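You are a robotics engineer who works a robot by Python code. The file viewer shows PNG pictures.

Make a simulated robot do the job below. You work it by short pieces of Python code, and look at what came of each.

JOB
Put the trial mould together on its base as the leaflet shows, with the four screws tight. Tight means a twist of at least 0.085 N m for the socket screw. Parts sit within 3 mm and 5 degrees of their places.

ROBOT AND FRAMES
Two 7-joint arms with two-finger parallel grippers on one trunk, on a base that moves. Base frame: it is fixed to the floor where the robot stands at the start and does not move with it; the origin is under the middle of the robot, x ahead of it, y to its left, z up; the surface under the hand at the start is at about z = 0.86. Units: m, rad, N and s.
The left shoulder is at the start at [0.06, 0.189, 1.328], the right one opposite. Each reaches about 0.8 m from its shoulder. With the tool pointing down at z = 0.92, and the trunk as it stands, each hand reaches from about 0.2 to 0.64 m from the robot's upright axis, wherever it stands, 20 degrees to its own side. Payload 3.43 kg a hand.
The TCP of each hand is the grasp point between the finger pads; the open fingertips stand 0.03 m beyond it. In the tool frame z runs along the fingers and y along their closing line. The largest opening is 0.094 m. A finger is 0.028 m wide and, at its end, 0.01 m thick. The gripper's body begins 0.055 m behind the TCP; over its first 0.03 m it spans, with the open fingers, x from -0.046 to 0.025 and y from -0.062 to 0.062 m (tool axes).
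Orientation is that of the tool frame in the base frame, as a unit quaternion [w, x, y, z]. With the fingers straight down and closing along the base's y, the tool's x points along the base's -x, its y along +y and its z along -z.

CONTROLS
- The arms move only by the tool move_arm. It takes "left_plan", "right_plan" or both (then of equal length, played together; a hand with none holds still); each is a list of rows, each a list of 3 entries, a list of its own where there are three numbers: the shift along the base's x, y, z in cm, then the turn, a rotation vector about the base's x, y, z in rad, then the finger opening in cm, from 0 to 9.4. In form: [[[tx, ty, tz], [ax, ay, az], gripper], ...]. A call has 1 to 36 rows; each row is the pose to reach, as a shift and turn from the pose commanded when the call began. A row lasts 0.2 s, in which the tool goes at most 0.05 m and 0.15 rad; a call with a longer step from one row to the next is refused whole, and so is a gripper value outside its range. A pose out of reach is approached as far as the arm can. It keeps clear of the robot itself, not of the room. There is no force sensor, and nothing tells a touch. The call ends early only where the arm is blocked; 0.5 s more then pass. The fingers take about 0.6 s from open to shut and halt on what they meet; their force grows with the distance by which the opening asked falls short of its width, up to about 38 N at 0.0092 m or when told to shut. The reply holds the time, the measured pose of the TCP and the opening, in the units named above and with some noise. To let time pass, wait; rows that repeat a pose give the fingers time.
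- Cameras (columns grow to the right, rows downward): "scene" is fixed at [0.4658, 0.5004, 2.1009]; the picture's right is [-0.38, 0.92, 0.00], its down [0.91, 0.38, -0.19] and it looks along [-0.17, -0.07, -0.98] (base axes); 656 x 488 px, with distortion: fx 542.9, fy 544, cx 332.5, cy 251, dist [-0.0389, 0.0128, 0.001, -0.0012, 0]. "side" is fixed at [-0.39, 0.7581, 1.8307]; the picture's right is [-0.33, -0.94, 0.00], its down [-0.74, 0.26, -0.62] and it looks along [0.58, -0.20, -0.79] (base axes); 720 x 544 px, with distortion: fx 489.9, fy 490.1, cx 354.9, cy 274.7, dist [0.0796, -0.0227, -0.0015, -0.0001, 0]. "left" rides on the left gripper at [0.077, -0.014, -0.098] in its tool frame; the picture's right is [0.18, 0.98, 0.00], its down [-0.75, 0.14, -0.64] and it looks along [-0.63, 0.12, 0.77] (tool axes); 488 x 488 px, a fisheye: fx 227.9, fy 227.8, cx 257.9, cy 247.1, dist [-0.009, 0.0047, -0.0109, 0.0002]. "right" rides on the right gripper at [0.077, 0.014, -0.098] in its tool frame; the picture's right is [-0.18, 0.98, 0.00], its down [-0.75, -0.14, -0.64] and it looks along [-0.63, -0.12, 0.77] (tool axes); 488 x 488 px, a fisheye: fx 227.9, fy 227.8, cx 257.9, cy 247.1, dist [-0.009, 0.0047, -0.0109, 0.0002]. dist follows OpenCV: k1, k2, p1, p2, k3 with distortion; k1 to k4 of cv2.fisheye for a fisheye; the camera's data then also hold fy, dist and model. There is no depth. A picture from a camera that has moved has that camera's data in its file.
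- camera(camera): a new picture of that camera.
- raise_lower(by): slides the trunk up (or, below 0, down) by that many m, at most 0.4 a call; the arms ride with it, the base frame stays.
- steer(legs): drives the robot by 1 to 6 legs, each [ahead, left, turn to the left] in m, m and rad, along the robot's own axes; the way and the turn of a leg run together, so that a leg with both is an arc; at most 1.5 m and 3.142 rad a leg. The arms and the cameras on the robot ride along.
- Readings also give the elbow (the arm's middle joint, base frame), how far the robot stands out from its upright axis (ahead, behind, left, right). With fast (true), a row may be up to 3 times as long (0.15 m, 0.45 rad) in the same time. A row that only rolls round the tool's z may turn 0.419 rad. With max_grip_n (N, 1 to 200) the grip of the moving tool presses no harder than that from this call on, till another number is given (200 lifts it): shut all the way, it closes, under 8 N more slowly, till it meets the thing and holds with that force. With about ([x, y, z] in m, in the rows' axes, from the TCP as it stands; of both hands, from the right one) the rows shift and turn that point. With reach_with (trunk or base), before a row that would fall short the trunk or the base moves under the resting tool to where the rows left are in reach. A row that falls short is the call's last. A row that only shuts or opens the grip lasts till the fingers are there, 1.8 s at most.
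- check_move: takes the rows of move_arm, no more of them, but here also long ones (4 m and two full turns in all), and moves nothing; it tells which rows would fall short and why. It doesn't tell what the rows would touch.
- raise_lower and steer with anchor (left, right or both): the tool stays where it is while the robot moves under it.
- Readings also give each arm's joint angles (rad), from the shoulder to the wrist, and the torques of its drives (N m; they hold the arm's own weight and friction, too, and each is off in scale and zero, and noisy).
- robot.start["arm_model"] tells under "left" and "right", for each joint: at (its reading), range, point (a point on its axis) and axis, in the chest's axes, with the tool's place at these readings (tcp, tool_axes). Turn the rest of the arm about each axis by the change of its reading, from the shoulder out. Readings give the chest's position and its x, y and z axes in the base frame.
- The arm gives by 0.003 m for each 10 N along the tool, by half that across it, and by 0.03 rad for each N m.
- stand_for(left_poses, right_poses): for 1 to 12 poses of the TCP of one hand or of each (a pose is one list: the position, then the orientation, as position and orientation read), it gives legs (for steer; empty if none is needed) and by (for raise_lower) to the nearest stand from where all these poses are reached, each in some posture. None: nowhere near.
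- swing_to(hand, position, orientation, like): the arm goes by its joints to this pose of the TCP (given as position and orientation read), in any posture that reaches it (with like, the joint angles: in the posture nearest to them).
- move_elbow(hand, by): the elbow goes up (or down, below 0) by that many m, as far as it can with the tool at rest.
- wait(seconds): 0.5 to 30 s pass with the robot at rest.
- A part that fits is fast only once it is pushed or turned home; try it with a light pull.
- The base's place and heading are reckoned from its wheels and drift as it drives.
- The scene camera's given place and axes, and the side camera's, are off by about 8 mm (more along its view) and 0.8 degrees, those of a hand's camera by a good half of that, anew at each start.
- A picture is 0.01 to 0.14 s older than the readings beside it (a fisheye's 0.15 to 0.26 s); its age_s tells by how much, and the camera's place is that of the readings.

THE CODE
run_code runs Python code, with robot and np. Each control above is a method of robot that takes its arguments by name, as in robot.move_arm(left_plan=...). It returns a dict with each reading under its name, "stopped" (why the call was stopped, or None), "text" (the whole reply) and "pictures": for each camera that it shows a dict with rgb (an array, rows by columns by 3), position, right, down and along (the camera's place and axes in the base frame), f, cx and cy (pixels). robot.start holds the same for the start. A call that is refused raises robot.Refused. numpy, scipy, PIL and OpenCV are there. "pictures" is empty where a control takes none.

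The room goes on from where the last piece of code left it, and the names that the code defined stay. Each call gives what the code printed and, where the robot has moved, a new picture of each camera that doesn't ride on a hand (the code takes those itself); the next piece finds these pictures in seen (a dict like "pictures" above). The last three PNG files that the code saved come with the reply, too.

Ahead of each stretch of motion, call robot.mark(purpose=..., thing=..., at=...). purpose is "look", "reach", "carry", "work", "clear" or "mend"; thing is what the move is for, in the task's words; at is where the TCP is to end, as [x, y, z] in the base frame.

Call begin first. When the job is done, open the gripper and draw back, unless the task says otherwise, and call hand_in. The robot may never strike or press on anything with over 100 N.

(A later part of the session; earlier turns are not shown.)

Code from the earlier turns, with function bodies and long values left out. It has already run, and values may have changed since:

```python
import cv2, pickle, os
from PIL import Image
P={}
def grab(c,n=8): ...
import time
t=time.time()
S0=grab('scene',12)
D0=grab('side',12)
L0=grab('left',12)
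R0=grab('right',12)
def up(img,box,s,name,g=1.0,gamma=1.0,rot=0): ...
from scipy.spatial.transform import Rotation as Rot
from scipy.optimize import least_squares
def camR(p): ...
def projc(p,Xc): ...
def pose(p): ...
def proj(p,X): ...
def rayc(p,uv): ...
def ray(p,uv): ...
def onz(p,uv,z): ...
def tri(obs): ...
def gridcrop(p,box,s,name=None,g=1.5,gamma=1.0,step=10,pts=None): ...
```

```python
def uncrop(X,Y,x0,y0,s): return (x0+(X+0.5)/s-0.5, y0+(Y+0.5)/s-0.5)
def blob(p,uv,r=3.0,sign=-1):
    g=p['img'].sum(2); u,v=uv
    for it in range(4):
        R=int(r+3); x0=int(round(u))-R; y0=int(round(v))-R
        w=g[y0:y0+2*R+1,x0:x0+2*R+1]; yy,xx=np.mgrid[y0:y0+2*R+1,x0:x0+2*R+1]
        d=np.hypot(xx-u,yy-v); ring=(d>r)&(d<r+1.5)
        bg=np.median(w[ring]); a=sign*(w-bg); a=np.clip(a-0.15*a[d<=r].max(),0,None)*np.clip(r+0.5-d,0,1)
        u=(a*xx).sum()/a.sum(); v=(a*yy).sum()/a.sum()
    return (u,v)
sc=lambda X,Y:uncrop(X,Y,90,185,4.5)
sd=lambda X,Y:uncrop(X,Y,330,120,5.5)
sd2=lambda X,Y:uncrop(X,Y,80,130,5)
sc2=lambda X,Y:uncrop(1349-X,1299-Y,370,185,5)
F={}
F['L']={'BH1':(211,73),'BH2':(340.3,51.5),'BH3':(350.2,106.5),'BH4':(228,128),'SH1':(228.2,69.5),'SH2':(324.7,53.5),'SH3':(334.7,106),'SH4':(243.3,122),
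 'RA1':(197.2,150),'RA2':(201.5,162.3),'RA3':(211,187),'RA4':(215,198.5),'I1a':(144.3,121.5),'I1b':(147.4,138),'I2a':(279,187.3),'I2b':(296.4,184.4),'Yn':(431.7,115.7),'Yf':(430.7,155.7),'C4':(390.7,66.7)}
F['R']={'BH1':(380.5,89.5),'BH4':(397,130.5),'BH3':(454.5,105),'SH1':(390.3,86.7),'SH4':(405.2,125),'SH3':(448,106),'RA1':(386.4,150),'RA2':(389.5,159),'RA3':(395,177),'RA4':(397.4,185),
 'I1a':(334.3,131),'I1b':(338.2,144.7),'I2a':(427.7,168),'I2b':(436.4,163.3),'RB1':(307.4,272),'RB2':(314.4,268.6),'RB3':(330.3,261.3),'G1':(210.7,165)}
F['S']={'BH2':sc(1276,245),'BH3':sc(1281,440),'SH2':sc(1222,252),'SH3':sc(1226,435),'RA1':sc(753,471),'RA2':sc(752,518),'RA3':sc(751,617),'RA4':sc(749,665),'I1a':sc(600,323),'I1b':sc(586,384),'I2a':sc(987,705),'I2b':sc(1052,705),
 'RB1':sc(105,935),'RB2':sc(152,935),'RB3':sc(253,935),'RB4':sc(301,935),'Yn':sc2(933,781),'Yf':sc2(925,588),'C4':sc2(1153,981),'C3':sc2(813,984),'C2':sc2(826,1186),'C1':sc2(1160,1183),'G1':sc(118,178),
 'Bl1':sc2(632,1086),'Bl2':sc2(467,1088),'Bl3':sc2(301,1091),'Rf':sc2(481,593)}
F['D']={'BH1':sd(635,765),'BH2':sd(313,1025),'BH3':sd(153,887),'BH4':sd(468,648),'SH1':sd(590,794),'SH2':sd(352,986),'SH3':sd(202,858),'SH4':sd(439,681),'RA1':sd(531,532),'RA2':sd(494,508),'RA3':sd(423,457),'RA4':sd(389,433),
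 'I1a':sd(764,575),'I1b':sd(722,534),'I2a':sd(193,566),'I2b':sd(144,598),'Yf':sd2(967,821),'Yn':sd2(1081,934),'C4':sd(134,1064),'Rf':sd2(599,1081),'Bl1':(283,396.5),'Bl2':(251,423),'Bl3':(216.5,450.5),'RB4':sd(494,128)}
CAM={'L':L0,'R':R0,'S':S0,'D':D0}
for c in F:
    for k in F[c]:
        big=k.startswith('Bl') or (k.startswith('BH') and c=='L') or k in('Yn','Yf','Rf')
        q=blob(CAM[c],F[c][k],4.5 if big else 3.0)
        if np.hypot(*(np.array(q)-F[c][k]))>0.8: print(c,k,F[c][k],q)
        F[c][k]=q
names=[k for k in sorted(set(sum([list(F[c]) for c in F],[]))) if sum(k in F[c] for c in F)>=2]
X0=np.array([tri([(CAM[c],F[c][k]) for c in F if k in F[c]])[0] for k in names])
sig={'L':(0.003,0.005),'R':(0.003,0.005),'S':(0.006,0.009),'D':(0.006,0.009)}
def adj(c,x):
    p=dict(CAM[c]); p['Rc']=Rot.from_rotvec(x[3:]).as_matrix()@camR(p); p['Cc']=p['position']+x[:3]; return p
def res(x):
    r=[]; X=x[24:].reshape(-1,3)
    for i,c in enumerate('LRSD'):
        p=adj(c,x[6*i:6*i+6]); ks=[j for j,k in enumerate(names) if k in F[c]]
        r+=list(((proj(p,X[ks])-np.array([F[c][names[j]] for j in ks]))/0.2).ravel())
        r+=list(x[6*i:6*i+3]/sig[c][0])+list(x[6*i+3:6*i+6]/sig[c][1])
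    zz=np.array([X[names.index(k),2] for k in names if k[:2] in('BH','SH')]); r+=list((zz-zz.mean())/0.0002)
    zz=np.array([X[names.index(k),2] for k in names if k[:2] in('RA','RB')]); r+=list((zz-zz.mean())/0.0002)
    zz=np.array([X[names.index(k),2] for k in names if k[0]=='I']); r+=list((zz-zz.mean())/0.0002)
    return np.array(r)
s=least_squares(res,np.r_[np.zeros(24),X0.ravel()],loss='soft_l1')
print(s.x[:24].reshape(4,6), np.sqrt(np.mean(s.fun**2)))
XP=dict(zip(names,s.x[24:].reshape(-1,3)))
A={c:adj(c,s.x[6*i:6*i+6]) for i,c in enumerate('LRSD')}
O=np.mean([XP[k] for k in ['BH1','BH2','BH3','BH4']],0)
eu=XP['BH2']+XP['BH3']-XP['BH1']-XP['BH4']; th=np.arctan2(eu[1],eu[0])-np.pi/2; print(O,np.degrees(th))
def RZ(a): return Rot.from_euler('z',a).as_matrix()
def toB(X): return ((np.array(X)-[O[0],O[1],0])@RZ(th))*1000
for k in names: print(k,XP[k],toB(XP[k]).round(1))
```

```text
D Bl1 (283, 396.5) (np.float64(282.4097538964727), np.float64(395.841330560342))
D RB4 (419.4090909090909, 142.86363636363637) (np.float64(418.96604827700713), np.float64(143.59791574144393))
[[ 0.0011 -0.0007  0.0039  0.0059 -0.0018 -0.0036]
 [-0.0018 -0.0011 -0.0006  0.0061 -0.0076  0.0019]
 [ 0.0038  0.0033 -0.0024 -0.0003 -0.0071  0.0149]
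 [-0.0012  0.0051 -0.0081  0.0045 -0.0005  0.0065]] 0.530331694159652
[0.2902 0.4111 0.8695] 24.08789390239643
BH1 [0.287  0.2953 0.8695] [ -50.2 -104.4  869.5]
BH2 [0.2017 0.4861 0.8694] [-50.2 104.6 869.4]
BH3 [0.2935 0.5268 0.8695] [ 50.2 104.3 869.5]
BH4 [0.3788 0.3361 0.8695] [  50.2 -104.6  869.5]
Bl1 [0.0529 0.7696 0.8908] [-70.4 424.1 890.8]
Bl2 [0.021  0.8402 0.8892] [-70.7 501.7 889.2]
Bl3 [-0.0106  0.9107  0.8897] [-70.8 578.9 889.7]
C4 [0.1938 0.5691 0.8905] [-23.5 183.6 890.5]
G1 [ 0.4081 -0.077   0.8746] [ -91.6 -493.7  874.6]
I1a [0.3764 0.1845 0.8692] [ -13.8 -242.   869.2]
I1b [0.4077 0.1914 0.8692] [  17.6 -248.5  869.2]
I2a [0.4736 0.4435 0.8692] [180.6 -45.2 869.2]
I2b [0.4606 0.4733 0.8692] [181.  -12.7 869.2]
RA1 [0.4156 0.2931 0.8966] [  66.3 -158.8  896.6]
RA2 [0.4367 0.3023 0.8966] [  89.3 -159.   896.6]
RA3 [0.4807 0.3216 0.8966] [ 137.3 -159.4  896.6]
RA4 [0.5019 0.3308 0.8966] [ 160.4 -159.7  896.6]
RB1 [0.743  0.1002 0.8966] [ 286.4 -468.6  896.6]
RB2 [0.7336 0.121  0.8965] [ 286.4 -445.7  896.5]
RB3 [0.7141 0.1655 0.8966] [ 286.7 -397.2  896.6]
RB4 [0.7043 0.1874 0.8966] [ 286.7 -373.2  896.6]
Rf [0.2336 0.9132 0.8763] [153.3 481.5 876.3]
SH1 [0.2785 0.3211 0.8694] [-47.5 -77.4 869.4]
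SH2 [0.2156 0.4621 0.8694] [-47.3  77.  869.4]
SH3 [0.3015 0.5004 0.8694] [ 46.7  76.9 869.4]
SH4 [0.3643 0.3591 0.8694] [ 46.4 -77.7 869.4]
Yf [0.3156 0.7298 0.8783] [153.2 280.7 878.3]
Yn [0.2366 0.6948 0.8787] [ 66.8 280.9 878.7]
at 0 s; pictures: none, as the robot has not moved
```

```python
def fromB(Xb): return (np.array(Xb,float)/1000)@RZ(th).T+[O[0],O[1],0]
def T(name,**ob):
    X,e=tri([(A[c],uv) for c,uv in ob.items()]); print(name,toB(X).round(1),e); return toB(X)
lc=lambda X,Y:uncrop(X,Y,60,50,5)
lc1=lambda X,Y:uncrop(X,Y,190,20,5.5)
rc=lambda X,Y:uncrop(X,Y,190,60,5)
T('dowel near -u',L=lc1(212,341),D=sd(567,693),R=rc(1088,199))
T('dowel far -u',D=sd(487,635),R=rc(1123,307))
T('dowel near +u',L=lc1(810,241),D=sd(322,885),S=sc(1230,278))
T('dowel far +u',L=lc1(843,411),D=sd(240,819),S=sc(1232,374))
T('post near',D=sd(476,824),R=rc(1184,106),S=sc(1073,243))
T('post far',D=sd(335,713),R=rc(1244,287))
T('ej1 top',D=sd(682,376),S=sc(521,472),R=rc(799,595))
T('ej4 top',D=sd(879,233),S=sc(213,476),L=lc(118,767))
T('ej3 top',D=sd(813,277),S=sc(316,475),R=rc(586,714))
T('ej2 top',D=sd(749,325),S=sc(418,474),L=lc(281,688))
T('ej1 bot',D=sd(667,446),S=sc(541,484),R=rc(764,553),L=lc(440,593))
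T('ej2 bot',D=sd(733,398),S=sc(442,485),R=rc(663,606),L=lc(340,636))
T('ej3 bot',D=sd(797,351),S=sc(342,486),R=rc(565,661),L=lc(252,676))
T('ej4 bot',D=sd(858,306),S=sc(242,487),R=rc(464,715),L=lc(178,713))
T('sc1 head',D=sd(604,313),S=sc(514,578),R=rc(851,701))
T('sc2 head',D=sd(672,266),S=sc(408,579),L=lc(334,817))
T('sc3 head',D=sd(737,220),S=sc(303,580),L=lc(245,850),R=rc(642,812))
T('sc4 head',D=sd(801,175),S=sc(199,581),L=lc(168,882),R=rc(539,866))
T('sc1 bot',D=sd(590,396),S=sc(542,585),R=rc(806,640),L=lc(496,705))
T('sc2 bot',D=sd(657,349),S=sc(440,587),L=lc(396,740))
T('sc3 bot',D=sd(719,303),S=sc(339,588),L=lc(309,775),R=rc(616,741))
T('sc4 bot',D=sd(781,259),S=sc(239,589),L=lc(232,806),R=rc(522,792))
T('sprue hole',D=sd(686,212),S=sc(263,690),R=rc(611,861),L=lc(299,902))
T('gp1 top',D=sd(522,303),S=sc(522,685))
T('gp2 top',D=sd(588,257),S=sc(419,687))
T('rack c1',D=sd(665,487),S=sc(595,445),R=rc(797,490),L=lc(474,516))
T('rack c2',D=sd(922,304),S=sc(197,450),R=rc(395,706),L=lc(125,697))
T('rack c3',D=sd(711,178),S=sc(180,731),R=rc(545,911),L=lc(272,938))
T('rack c4',D=sd(456,355),S=sc(587,731),R=rc(897,733))
T('ring',D=sd(156,407),S=sc(856,904),R=rc(1118,727),L=lc(988,913))
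T('green2',S=sc(1030,1029),L=lc(1207,996),R=rc(1252,755),D=sd2(1209,326))
T('key end long',D=sd(979,692),S=sc(583,101),R=rc(551,125),L=lc(302,103))
T('key bend',D=sd(1092,594),S=sc(410,104),R=rc(352,245),L=lc(128,232))
T('key end short',D=sd(1040,556),S=sc(404,166),R=rc(392,309),L=lc(147,292))
def ortho(p,box,z,s,name=None,g=1.5,step=10,pts=None,gamma=1.0):
    # picture as seen from the robot: up = +x of bench frame, left = +y
    x0,x1,y0,y1=box
    W=int((y1-y0)*s);H=int((x1-x0)*s)
    yy,xx=np.meshgrid(y1-(np.arange(W)+0.5)/s,x1-(np.arange(H)+0.5)/s)
    uv=proj(p,fromB(np.stack([xx.ravel(),yy.ravel(),np.full(xx.size,z)],1))).reshape(H,W,2).astype(np.float32)
    a=cv2.remap(p['img'].astype(np.float32),uv[...,0],uv[...,1],cv2.INTER_CUBIC)
    a=(np.clip(a*g/255,0,1)**gamma*255).astype(np.uint8)
    for y in np.arange(np.ceil(y0/step)*step,y1,step):
        X=int((y1-y)*s); cv2.line(a,(X,0),(X,8),(255,255,0),1); cv2.putText(a,'%g'%y,(X-12,20),0,0.35,(255,255,0),1)
        for x in np.arange(np.ceil(x0/step)*step,x1,step): cv2.circle(a,(X,int((x1-x)*s)),1,(255,255,0),-1)
    for x in np.arange(np.ceil(x0/step)*step,x1,step):
        Y=int((x1-x)*s); cv2.line(a,(0,Y),(8,Y),(255,255,0),1); cv2.putText(a,'%g'%x,(10,Y+4),0,0.35,(255,255,0),1)
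    if pts is not None:
        for q in pts:
            c=(int(((y1-q[1])*s-0.5)*16),int(((x1-q[0])*s-0.5)*16))
            if len(q)>2: cv2.circle(a,c,int(q[2]*s*16),(0,255,255),1,cv2.LINE_AA,4)
            else: cv2.circle(a,c,24,(0,255,255),-1,cv2.LINE_AA,4)
    if name: Image.fromarray(a).save(name)
    return a
ortho(A['S'],(-150,200,140,620),890,3,'a.png',step=20)
ortho(A['S'],(-150,330,-520,130),869.4,2.2,'b.png',step=20)
ortho(A['D'],(-150,200,140,620),890,3,'c.png',step=20)
```

```text
dowel near -u [-24.5 -77.9 919.5] [array([-0.3,  0. ]), array([-0.1,  0. ]), array([ 0. , -0.1])]
dowel far -u [ 23.9 -78.9 918.5] [array([-0., -0.]), array([-0., -0.])]
dowel near +u [-24.8  77.  918. ] [array([0.3, 0.4]), array([-0.2,  0.1]), array([-0.3, -0.4])]
dowel far +u [ 23.7  77.3 918.7] [array([0.2, 0.2]), array([0. , 0.1]), array([-0.1, -0.1])]
post near [-43.4  -0.1 909.8] [array([0.1, 0.1]), array([ 0.2, -0.2]), array([-0.3,  0.3])]
post far [ 43.   -1.  910.3] [array([-0., -0.]), array([-0., -0.])]
ej1 top [  69.  -266.9  926.4] [array([0.2, 0.1]), array([-0.1,  0.2]), array([0.2, 0. ])]
ej4 top [  68.6 -416.   928.3] [array([-0.2,  0.2]), array([-0.2, -0.2]), array([-0.1,  0.2])]
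ej3 top [  69.5 -366.2  928.8] [array([0.1, 0.2]), array([-0.4,  0.1]), array([ 0.4, -0. ])]
ej2 top [  69.1 -315.9  928.8] [array([0. , 0.1]), array([ 0. , -0.1]), array([-0. ,  0.2])]
ej1 bot [  69.7 -266.9  880.3] [array([ 0.1, -0. ]), array([0.2, 0.1]), array([-0.1,  0.1]), array([-0., -0.])]
ej2 bot [  69.6 -317.4  879.8] [array([0. , 0.1]), array([-0. ,  0.1]), array([0.1, 0.2]), array([-0.1, -0.1])]
ej3 bot [  69.4 -367.4  880.5] [array([-0.1,  0.1]), array([ 0.1, -0. ]), array([-0. ,  0.1]), array([-0.1,  0. ])]
ej4 bot [  69.6 -418.8  878.7] [array([0.1, 0.3]), array([-0. ,  0.2]), array([0.2, 0.2]), array([-0.2,  0. ])]
sc1 head [ 120.3 -266.4  934.6] [array([ 0.1, -0. ]), array([0.1, 0.1]), array([-0., -0.])]
sc2 head [ 120.2 -317.1  935.1] [array([ 0.1, -0.2]), array([-0. ,  0.1]), array([ 0.2, -0.3])]
sc3 head [ 120.3 -367.5  935.1] [array([ 0.1, -0.2]), array([-0. ,  0.1]), array([ 0.1, -0.1]), array([ 0.1, -0.2])]
sc4 head [ 120.3 -417.6  935.6] [array([ 0.1, -0.2]), array([-0.2,  0.1]), array([ 0.1, -0.3]), array([ 0.2, -0.1])]
sc1 bot [ 119.8 -266.   879.9] [array([0. , 0.3]), array([-0.2, -0. ]), array([0.2, 0.2]), array([-0.1, -0. ])]
sc2 bot [ 119.8 -316.6  880.1] [array([-0.2,  0.2]), array([-0.1, -0.2]), array([-0.2,  0.3])]
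sc3 bot [ 120.1 -367.   879.7] [array([-0. ,  0.4]), array([ 0.1, -0.1]), array([-0.3,  0.1]), array([0.1, 0.5])]
sc4 bot [ 120.  -417.5  879.6] [array([-0. ,  0.4]), array([-0. , -0.1]), array([-0.2,  0.2]), array([0.1, 0.3])]
sprue hole [ 170.1 -398.1  893.2] [array([0.3, 0.2]), array([ 0.1, -0.2]), array([-0. ,  0.4]), array([0.3, 0.1])]
gp1 top [ 170.2 -266.6  910. ] [array([ 0.3, -0. ]), array([0.2, 0.2])]
gp2 top [ 170.4 -316.5  910.5] [array([ 0.1, -0. ]), array([0.1, 0.1])]
rack c1 [  49.3 -240.9  882.1] [array([0.1, 0.5]), array([-0.2, -0.5]), array([ 0.2, -0.2]), array([0. , 1.2])]
rack c2 [  49.6 -443.2  878.2] [array([-0.5,  0.1]), array([-0.2, -0.3]), array([-0. ,  0.8]), array([-0.1, -0.8])]
rack c3 [ 189.7 -443.1  879.4] [array([-0.2,  0.3]), array([ 0.2, -0. ]), array([-0.1,  0.3]), array([-0.3, -0. ])]
rack c4 [ 191.2 -242.1  878. ] [array([-0.3, -0.3]), array([-0.1, -0.2]), array([-0.2, -0.3])]
ring [ 276.5 -111.2  862.9] [array([0.1, 1. ]), array([-0.5, -0.1]), array([0.5, 0.6]), array([-0.3,  0.4])]
green2 [335.5 -25.3 875. ] [array([-0.4, -0.2]), array([-0.1,  0.5]), array([0.2, 0. ]), array([-0.1,  0.5])]
key end long [-130.4 -253.8  869.6] [array([-0.2,  0.1]), array([0.1, 0.2]), array([ 0. , -0.2]), array([-0.5,  0.1])]
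key bend [-129.  -344.5  869.2] [array([-0.1, -0.1]), array([-0.1,  0.7]), array([-0.1, -0.1]), array([-0.2, -0.7])]
key end short [ -98.  -346.2  869.3] [array([-0.1,  0.3]), array([-0. , -0.2]), array([0.2, 0.1]), array([-0.3,  0.4])]
at 0 s; pictures: a.png, b.png, c.png
```

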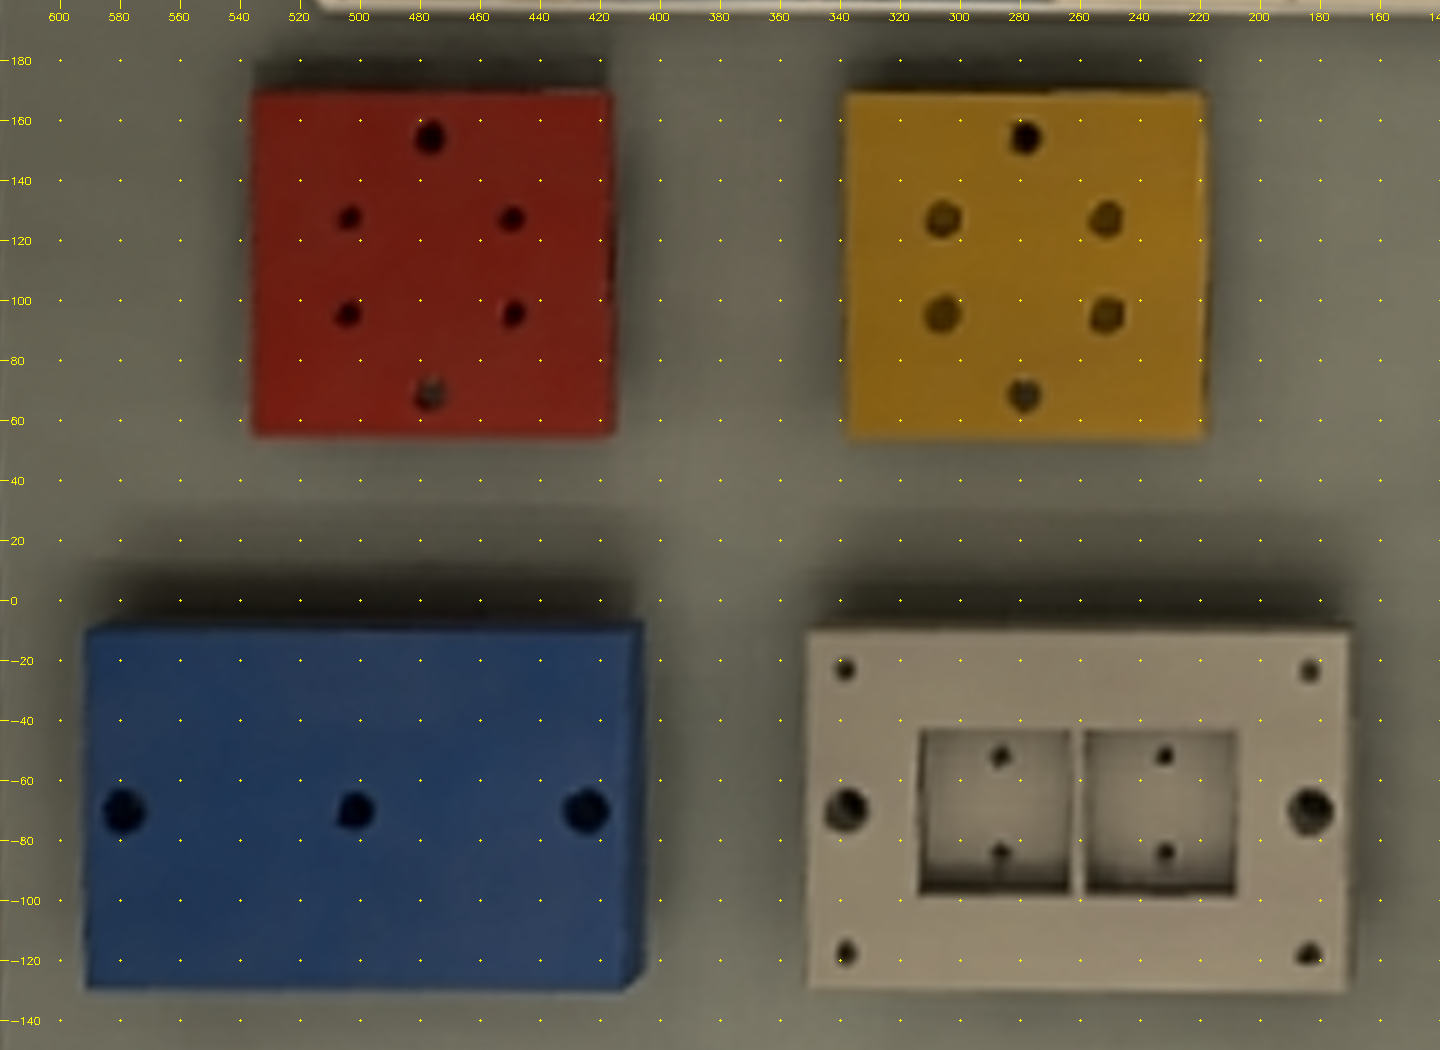

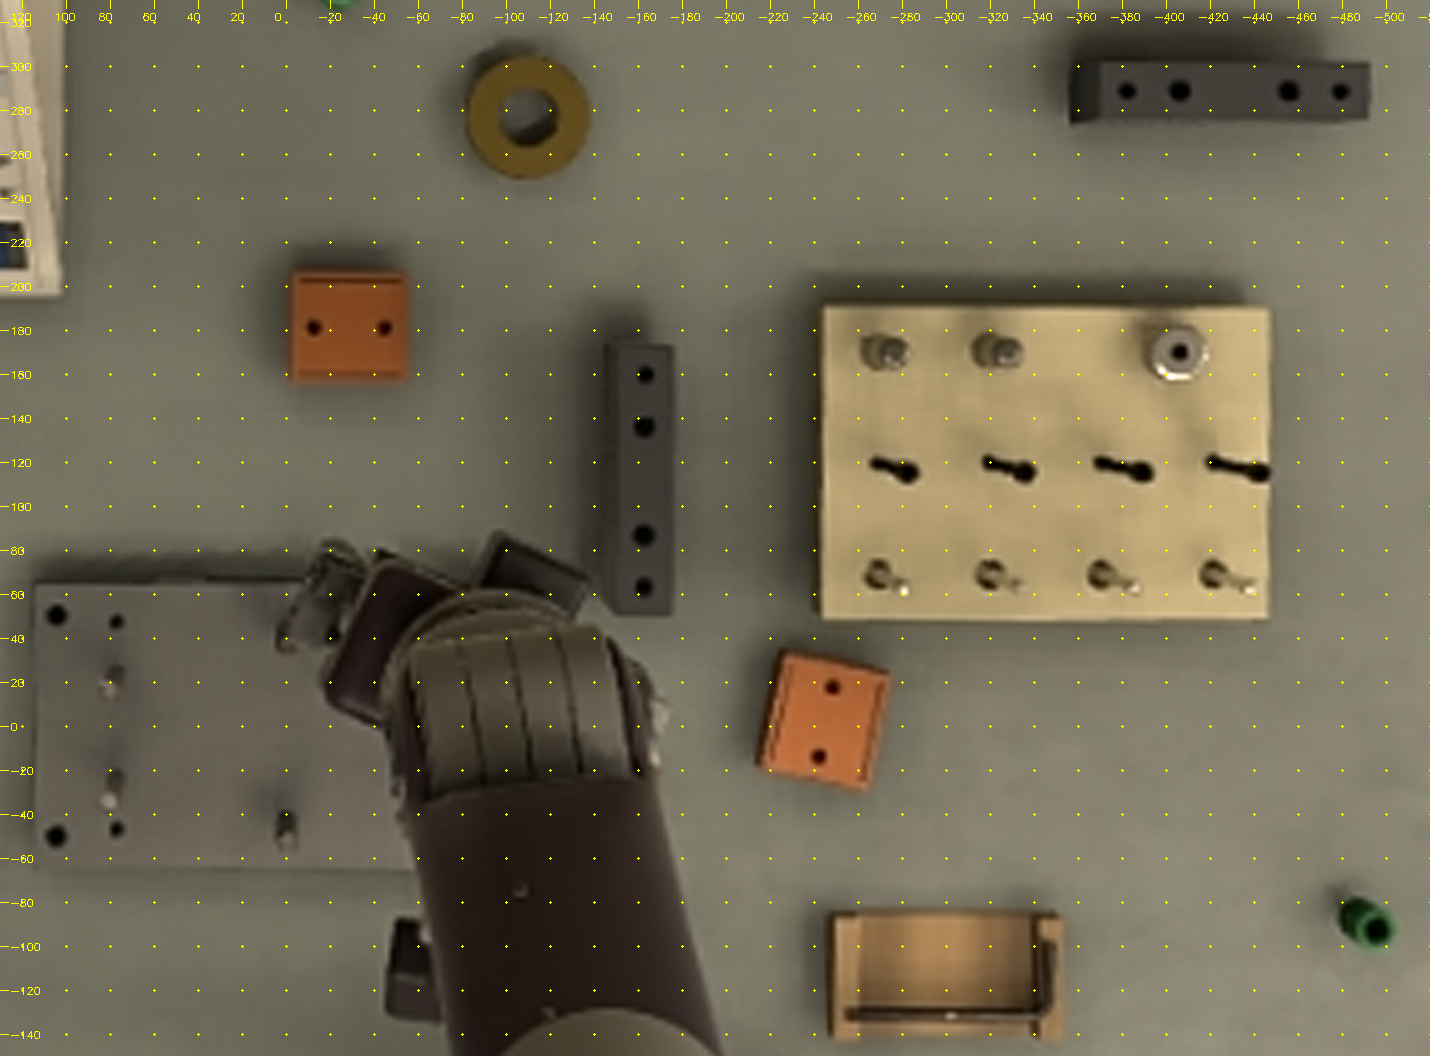

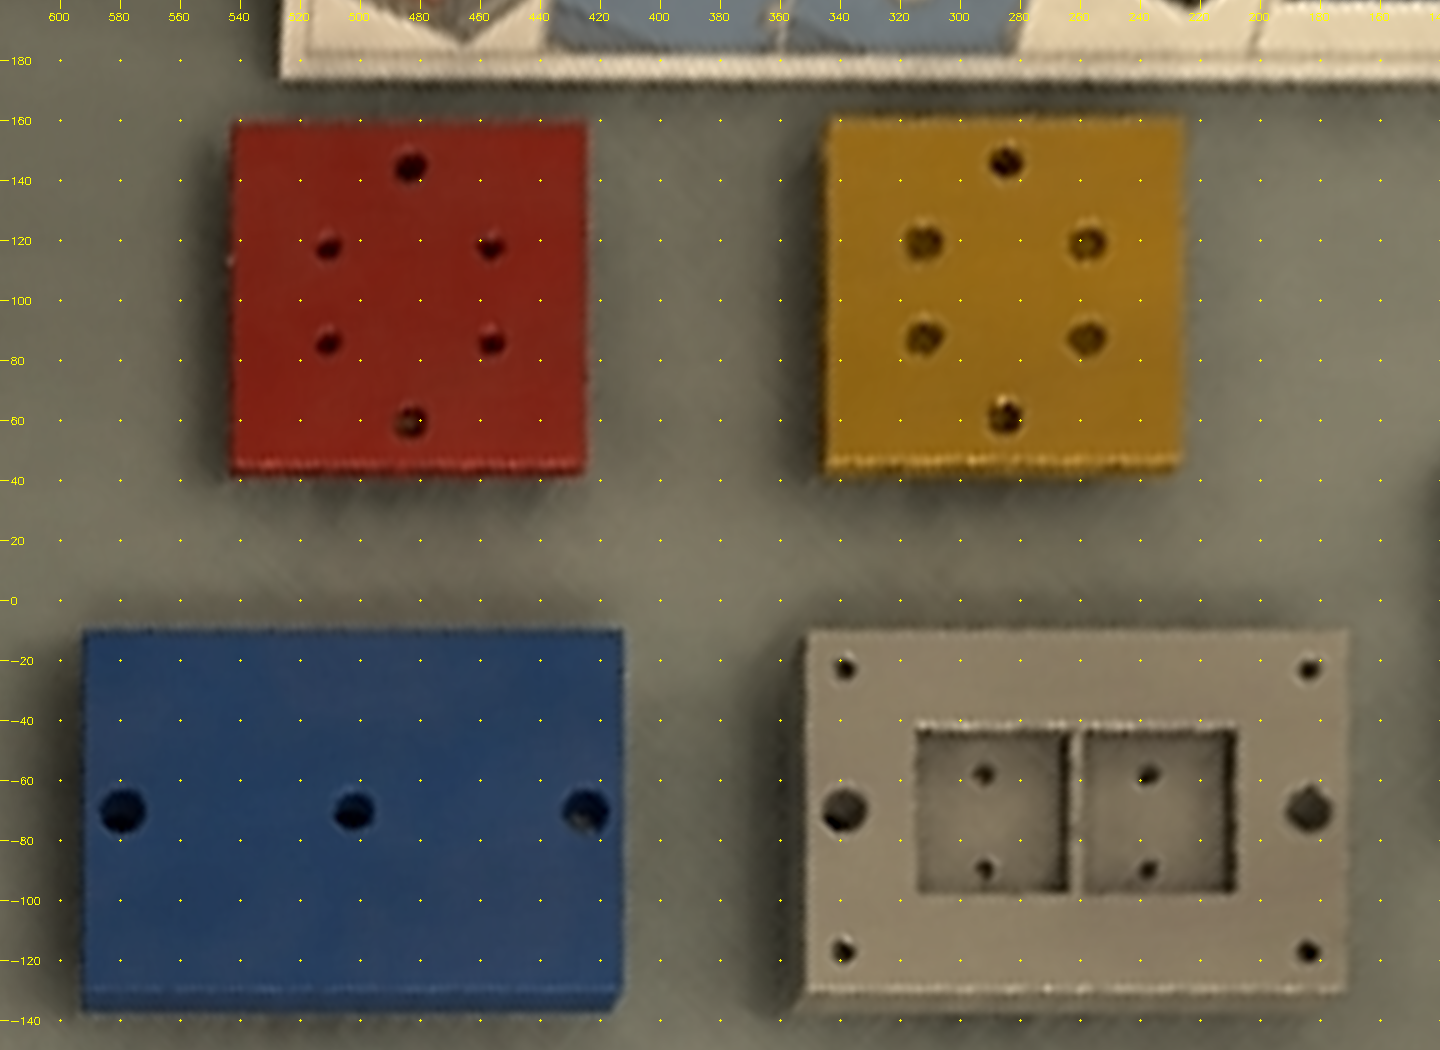

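```python
c1=T('leaf TL',S=sc2(55,68),D=sd2(62,514))
c2=T('leaf TR',S=sc2(1257,55),D=sd2(950,50))
c3=T('leaf BR',S=sc2(1323,485),D=sd2(1198,605),L=(352.7,179.5))
c4=T('leaf BL',S=sc2(393,496),D=sd2(474,1098))
T('table near-left',S=sc2(229,1273),D=(224.5,526))
T('table far-left',S=sc2(116,60),D=sd2(27,990))
print(toB([0,0,0]))
def flat(p,c1,c2,c3,c4,W=1680,H=1190,g=1.35):
    a,b=np.meshgrid((np.arange(W)+.5)/W,(np.arange(H)+.5)/H); a=a.ravel()[:,None]; b=b.ravel()[:,None]
    X=(c1*(1-a)+c2*a)*(1-b)+(c4*(1-a)+c3*a)*b
    uv=proj(p,fromB(X)).reshape(H,W,2).astype(np.float32)
    return np.clip(cv2.remap(p['img'].astype(np.float32),uv[...,0],uv[...,1],cv2.INTER_LANCZOS4)*g,0,255).astype(np.uint8)
LEAF=(c1,c2,c3,c4)
Image.fromarray(flat(A['D'],*LEAF)).save('a.png')
gridcrop(D0,(150,260,420,530),5,'b.png',g=2.2,gamma=0.8)
gridcrop(D0,(380,140,720,544),3,'c.png',g=2.5,gamma=0.7,step=20)
```

```text
leaf TL [ 347.3  525.1 1117.6] [array([-0.6, -0.3]), array([-0.6, -0.1])]
leaf TR [ 344.2  103.1 1121. ] [array([0.1, 0.1]), array([0.1, 0. ])]
leaf BR [196.3 102.6 858. ] [array([-0.1,  0.1]), array([ 0., -0.]), array([ 0.2, -0.1])]
leaf BL [196.5 524.3 857.8] [array([-0.6, -0.3]), array([-0.7, -0. ])]
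table near-left [-172.2  641.4  844.6] [array([-1. , -0.6]), array([-1.6,  0.1])]
table far-left [390.7 639.2 848.2] [array([-0.1, -0.1]), array([-0.1, -0. ])]
[-432.7456 -256.8172    0.    ]
at 0 s; pictures: a.png, b.png, c.png
```

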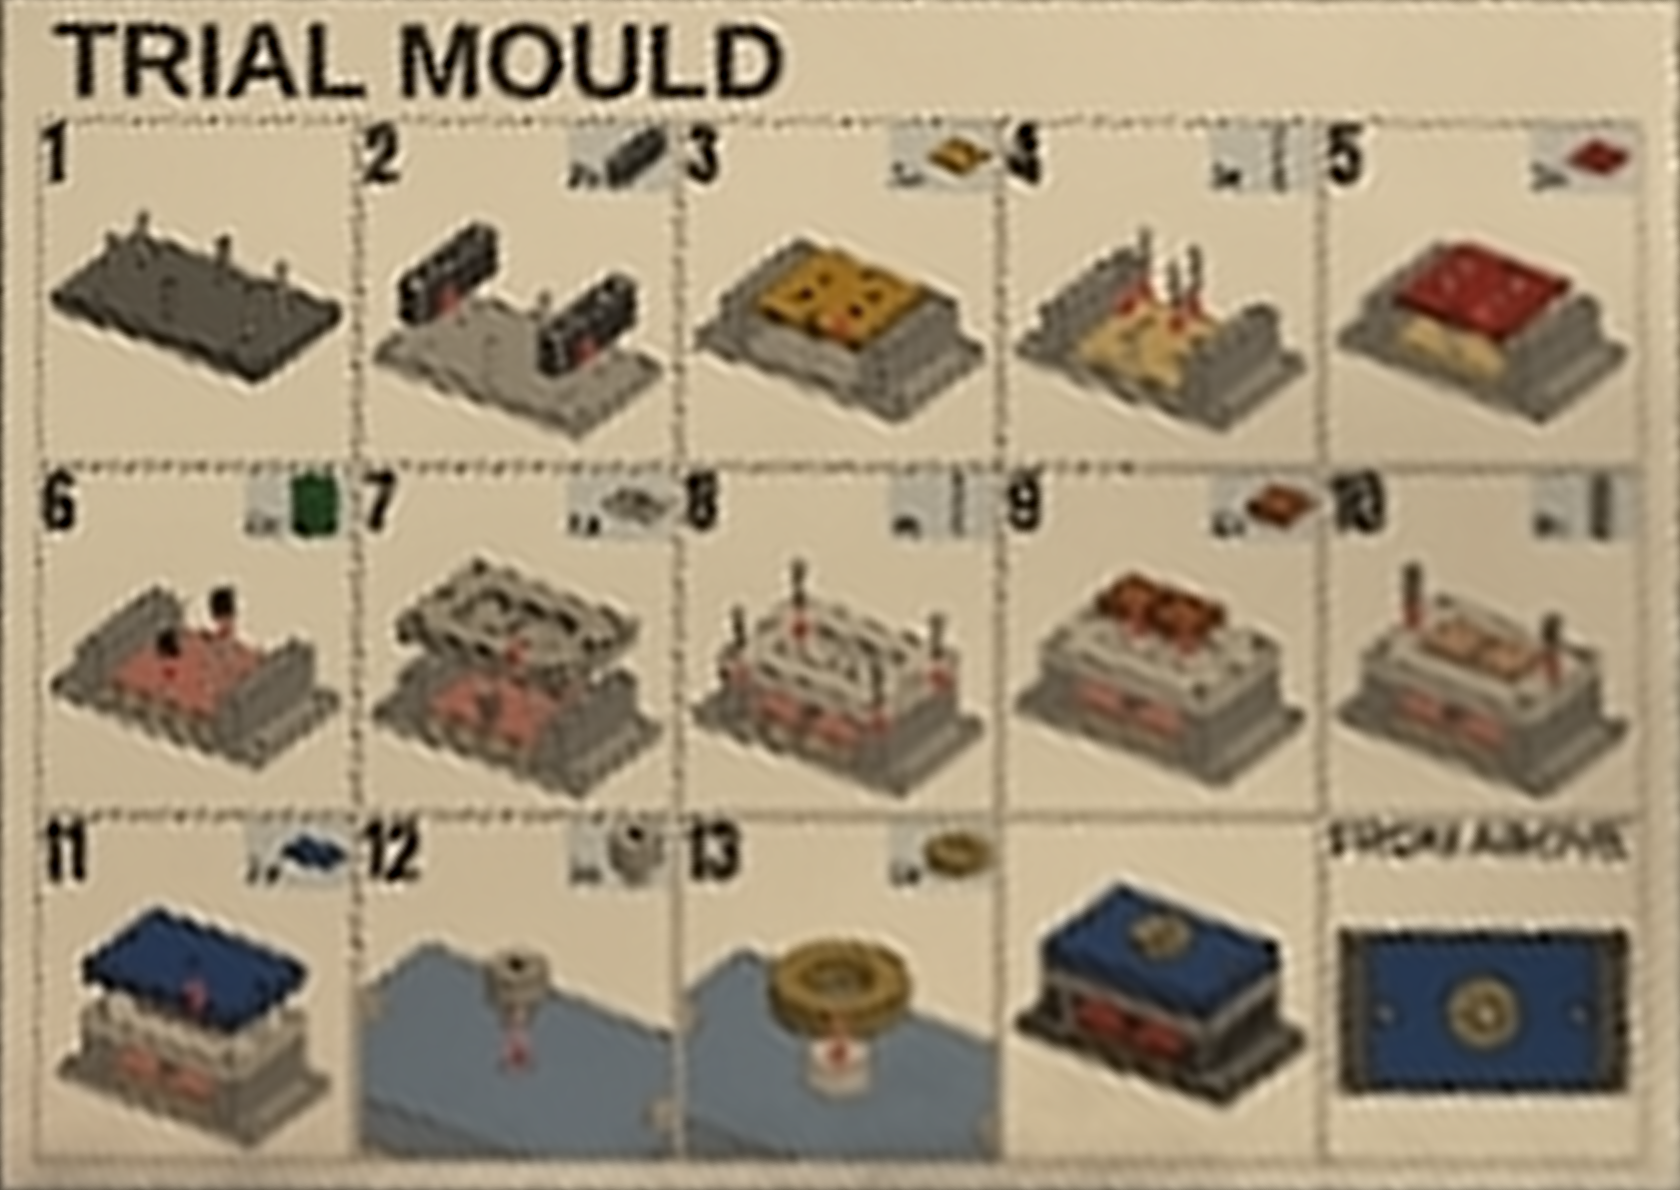

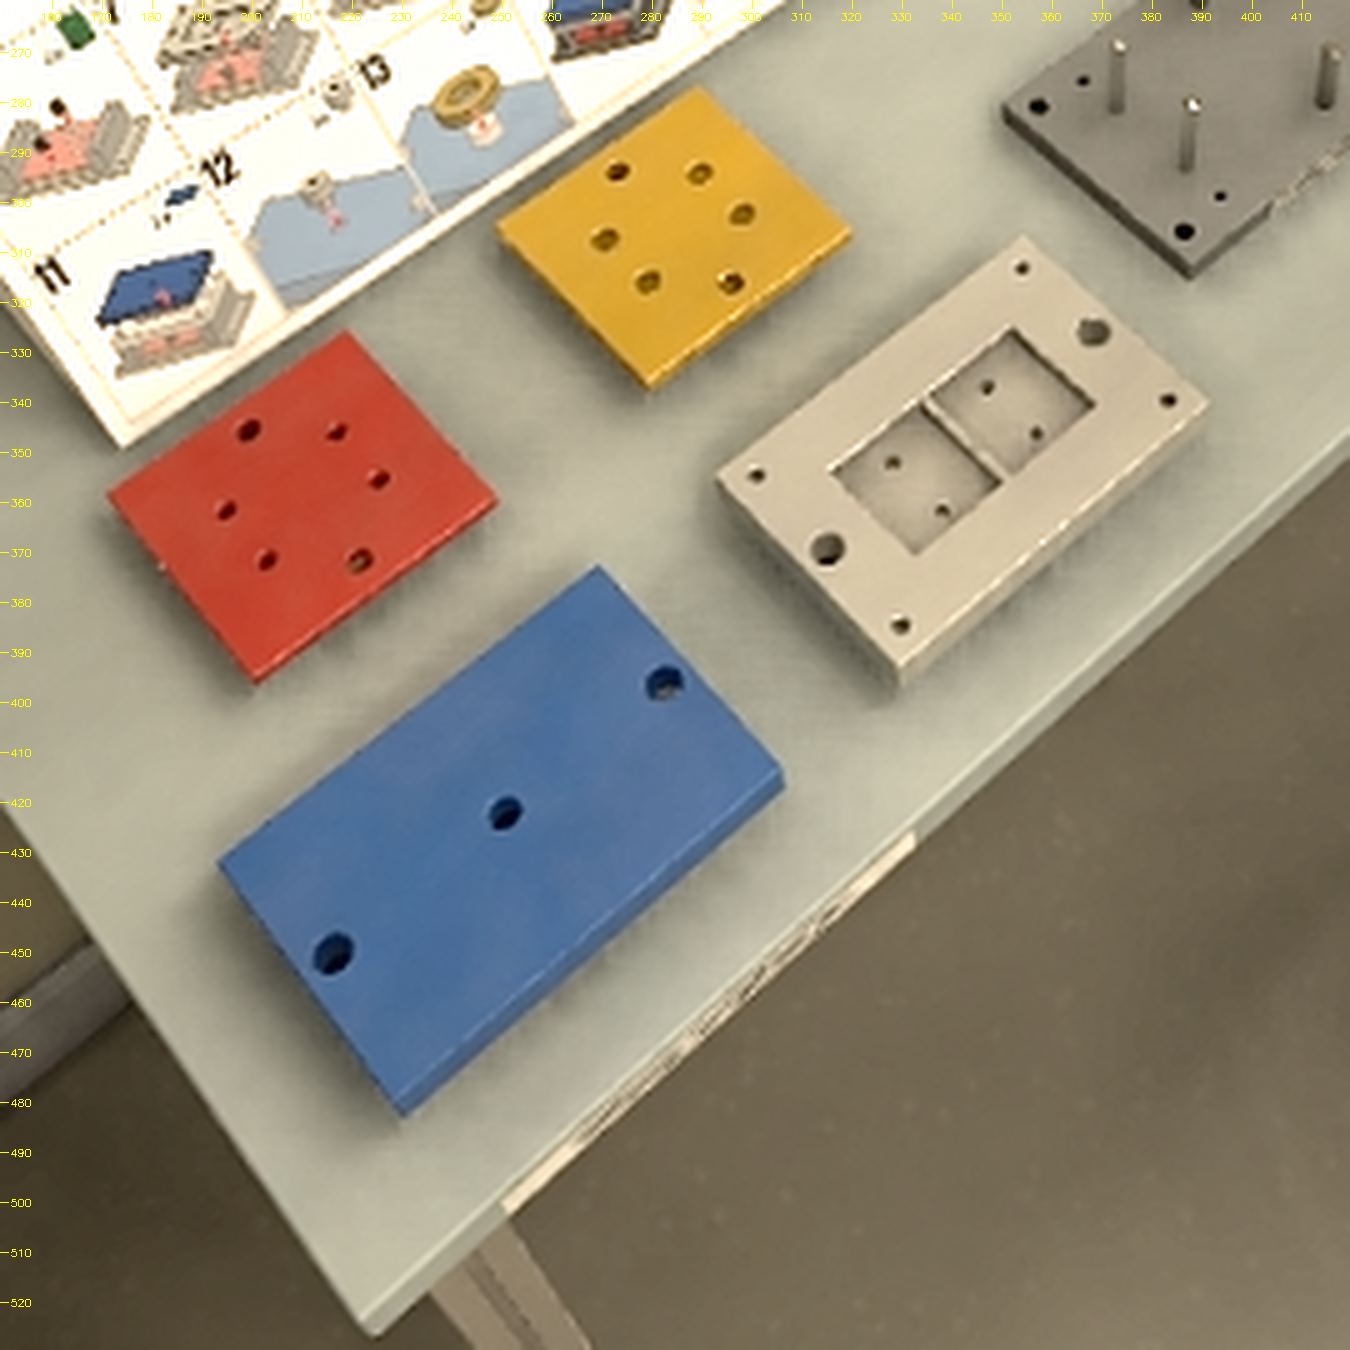

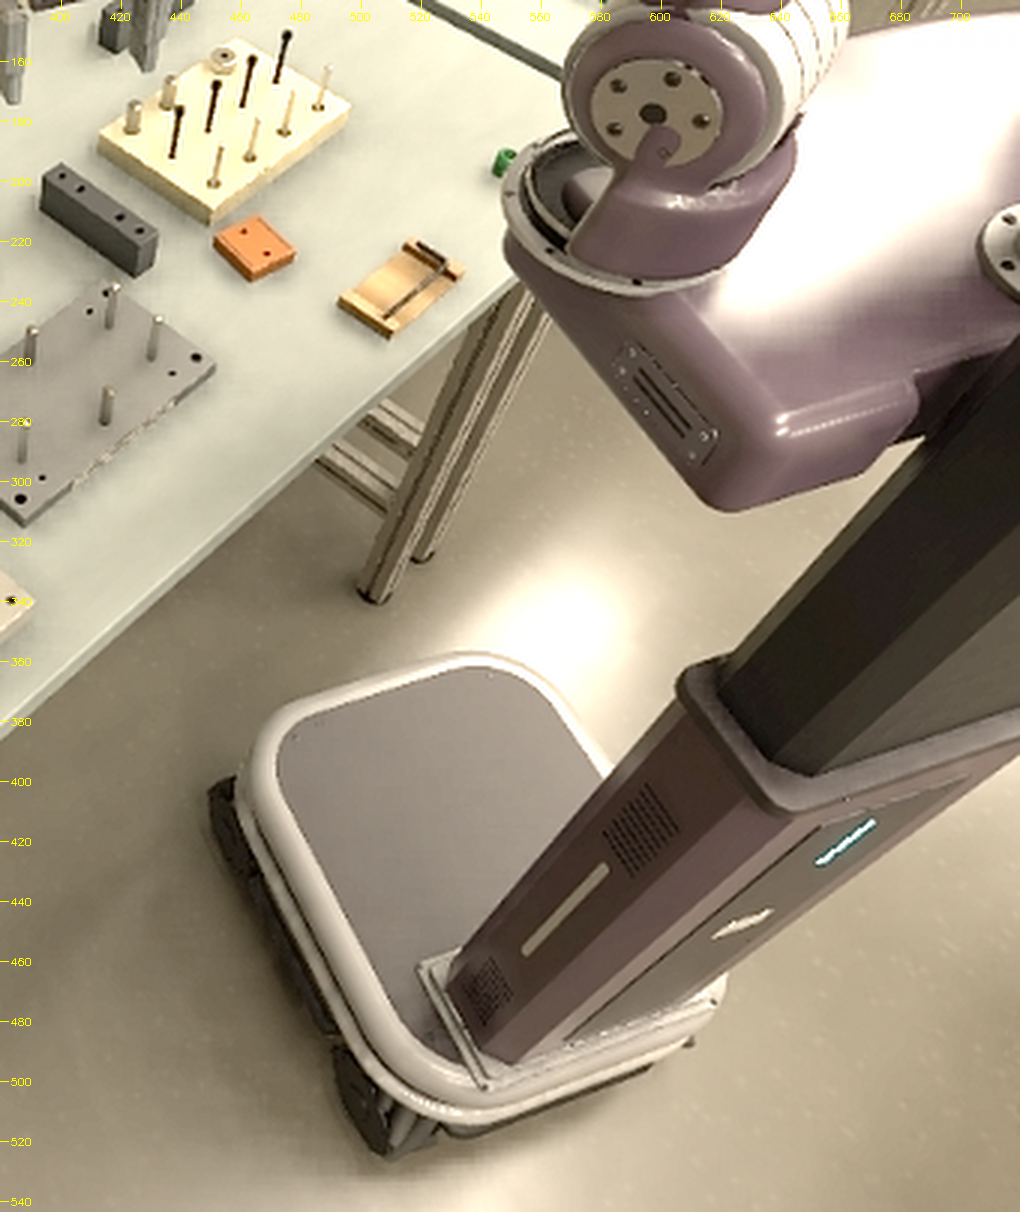

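```python
def qR(q): return Rot.from_quat([q[1],q[2],q[3],q[0]]).as_matrix()
st=robot.start
def readpose(r,h): return np.array(r[h+'_position'],float),qR(r[h+'_orientation'])
print(st['left_position'],st['left_orientation'])
rs=[robot.camera(camera='scene') for i in range(4)]
for r in rs: print(r['left_position'],r['left_orientation'],r['left_gripper_width'],r['left_joint angles'],r['left_joint torques'],r['robot x, y, heading'])
def planeview(p,origin,ex,ey,rx,ry,s,g=2.5,gamma=0.7,step=10):
    W=int((rx[1]-rx[0])*s);H=int((ry[1]-ry[0])*s)
    a,b=np.meshgrid(rx[0]+(np.arange(W)+.5)/s,ry[0]+(np.arange(H)+.5)/s)
    X=origin+a.reshape(-1,1)*ex/1000+b.reshape(-1,1)*ey/1000
    uv=proj(p,X).reshape(H,W,2).astype(np.float32)
    im=cv2.remap(p['img'].astype(np.float32),uv[...,0],uv[...,1],cv2.INTER_CUBIC)
    im=(np.clip(im*g/255,0,1)**gamma*255).astype(np.uint8)
    for x in np.arange(np.ceil(rx[0]/step)*step,rx[1],step):
        cv2.putText(im,'%g'%x,(int((x-rx[0])*s)-8,12),0,0.35,(255,255,0),1)
        for y in np.arange(np.ceil(ry[0]/step)*step,ry[1],step): cv2.circle(im,(int((x-rx[0])*s),int((y-ry[0])*s)),1,(255,255,0),-1)
    for y in np.arange(np.ceil(ry[0]/step)*step,ry[1],step): cv2.putText(im,'%g'%y,(2,int((y-ry[0])*s)+4),0,0.35,(255,255,0),1)
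    return im
ims=[]
for h,p in (('left',L0),('right',R0)):
    t,R=readpose(st,h)
    for sg in(-1,1): ims.append(planeview(p,t+sg*0.047*R[:,1],R[:,0],R[:,2],(-30,30),(-60,45),7))
Image.fromarray(np.hstack(ims)).save('a.png')
gridcrop(D0,(365,60,460,185),10,'b.png',g=2.5,gamma=0.7)
gridcrop(S0,(0,60,160,210),8,'c.png',g=2.5,gamma=0.7)
print(toB(onz(A['D'],(504.5,338),0)),toB(onz(A['D'],(520.5,324),0)))
```

```text
[0.3799, 0.3859, 1.1531] [-0.001, 0.0, 1.0, 0.0]
Traceback (most recent call last):
  File "code7", line 7, in <module>
    for r in rs: print(r['left_position'],r['left_orientation'],r['left_gripper_width'],r['left_joint angles'],r['left_joint torques'],r['robot x, y, heading'])
                       ~^^^^^^^^^^^^^^^^^
KeyError: 'left_position'
at 0 s; pictures: none, as the robot has not moved
```

```python
print(rs[0].keys(), rs[0]['text'])
for i in range(4):
    p=robot.camera(camera='left')['pictures']['left']; print(p['position'],p['right'],p['along'])
print([m for m in dir(robot) if not m.startswith('_')])
def planeview(p,origin,ex,ey,rx,ry,s,g=2.5,gamma=0.7,step=10):
    W=int((rx[1]-rx[0])*s);H=int((ry[1]-ry[0])*s)
    a,b=np.meshgrid(rx[0]+(np.arange(W)+.5)/s,ry[0]+(np.arange(H)+.5)/s)
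    X=origin+a.reshape(-1,1)*ex/1000+b.reshape(-1,1)*ey/1000
    uv=proj(p,X).reshape(H,W,2).astype(np.float32)
    im=cv2.remap(p['img'].astype(np.float32),uv[...,0],uv[...,1],cv2.INTER_CUBIC)
    im=(np.clip(im*g/255,0,1)**gamma*255).astype(np.uint8)
    for x in np.arange(np.ceil(rx[0]/step)*step,rx[1],step):
        cv2.putText(im,'%g'%x,(int((x-rx[0])*s)-8,12),0,0.35,(255,255,0),1)
        for y in np.arange(np.ceil(ry[0]/step)*step,ry[1],step): cv2.circle(im,(int((x-rx[0])*s),int((y-ry[0])*s)),1,(255,255,0),-1)
    for y in np.arange(np.ceil(ry[0]/step)*step,ry[1],step): cv2.putText(im,'%g'%y,(2,int((y-ry[0])*s)+4),0,0.35,(255,255,0),1)
    return im
ims=[]
for h,p in (('left',L0),('right',R0)):
    t,R=readpose(st,h)
    for sg in(-1,1): ims.append(planeview(p,t+sg*0.047*R[:,1],R[:,0],R[:,2],(-30,30),(-60,45),7))
Image.fromarray(np.hstack(ims)).save('a.png')
gridcrop(D0,(365,60,460,185),10,'b.png',g=2.5,gamma=0.7)
gridcrop(S0,(0,60,160,210),8,'c.png',g=2.5,gamma=0.7)
print(toB(onz(A['D'],(504.5,338),0)),toB(onz(A['D'],(520.5,324),0)))
```

```text
dict_keys(['stopped', 'text', 'taken', 'pictures']) taken
[0.3031 0.3711 1.2504] [-0.184   0.9829 -0.0004] [ 0.6304  0.1177 -0.7673]
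[0.3031 0.3711 1.2504] [-0.184   0.9829 -0.0004] [ 0.6304  0.1177 -0.7673]
[0.3031 0.3711 1.2504] [-0.184   0.9829 -0.0004] [ 0.6304  0.1177 -0.7673]
[0.3031 0.3711 1.2504] [-0.184   0.9829 -0.0004] [ 0.6304  0.1177 -0.7673]
['Refused', 'start']
[[-118.1209 -595.0287   -0.    ]] [[-122.5915 -702.3752   -0.    ]]
at 0 s; pictures: a.png, b.png, c.png
```

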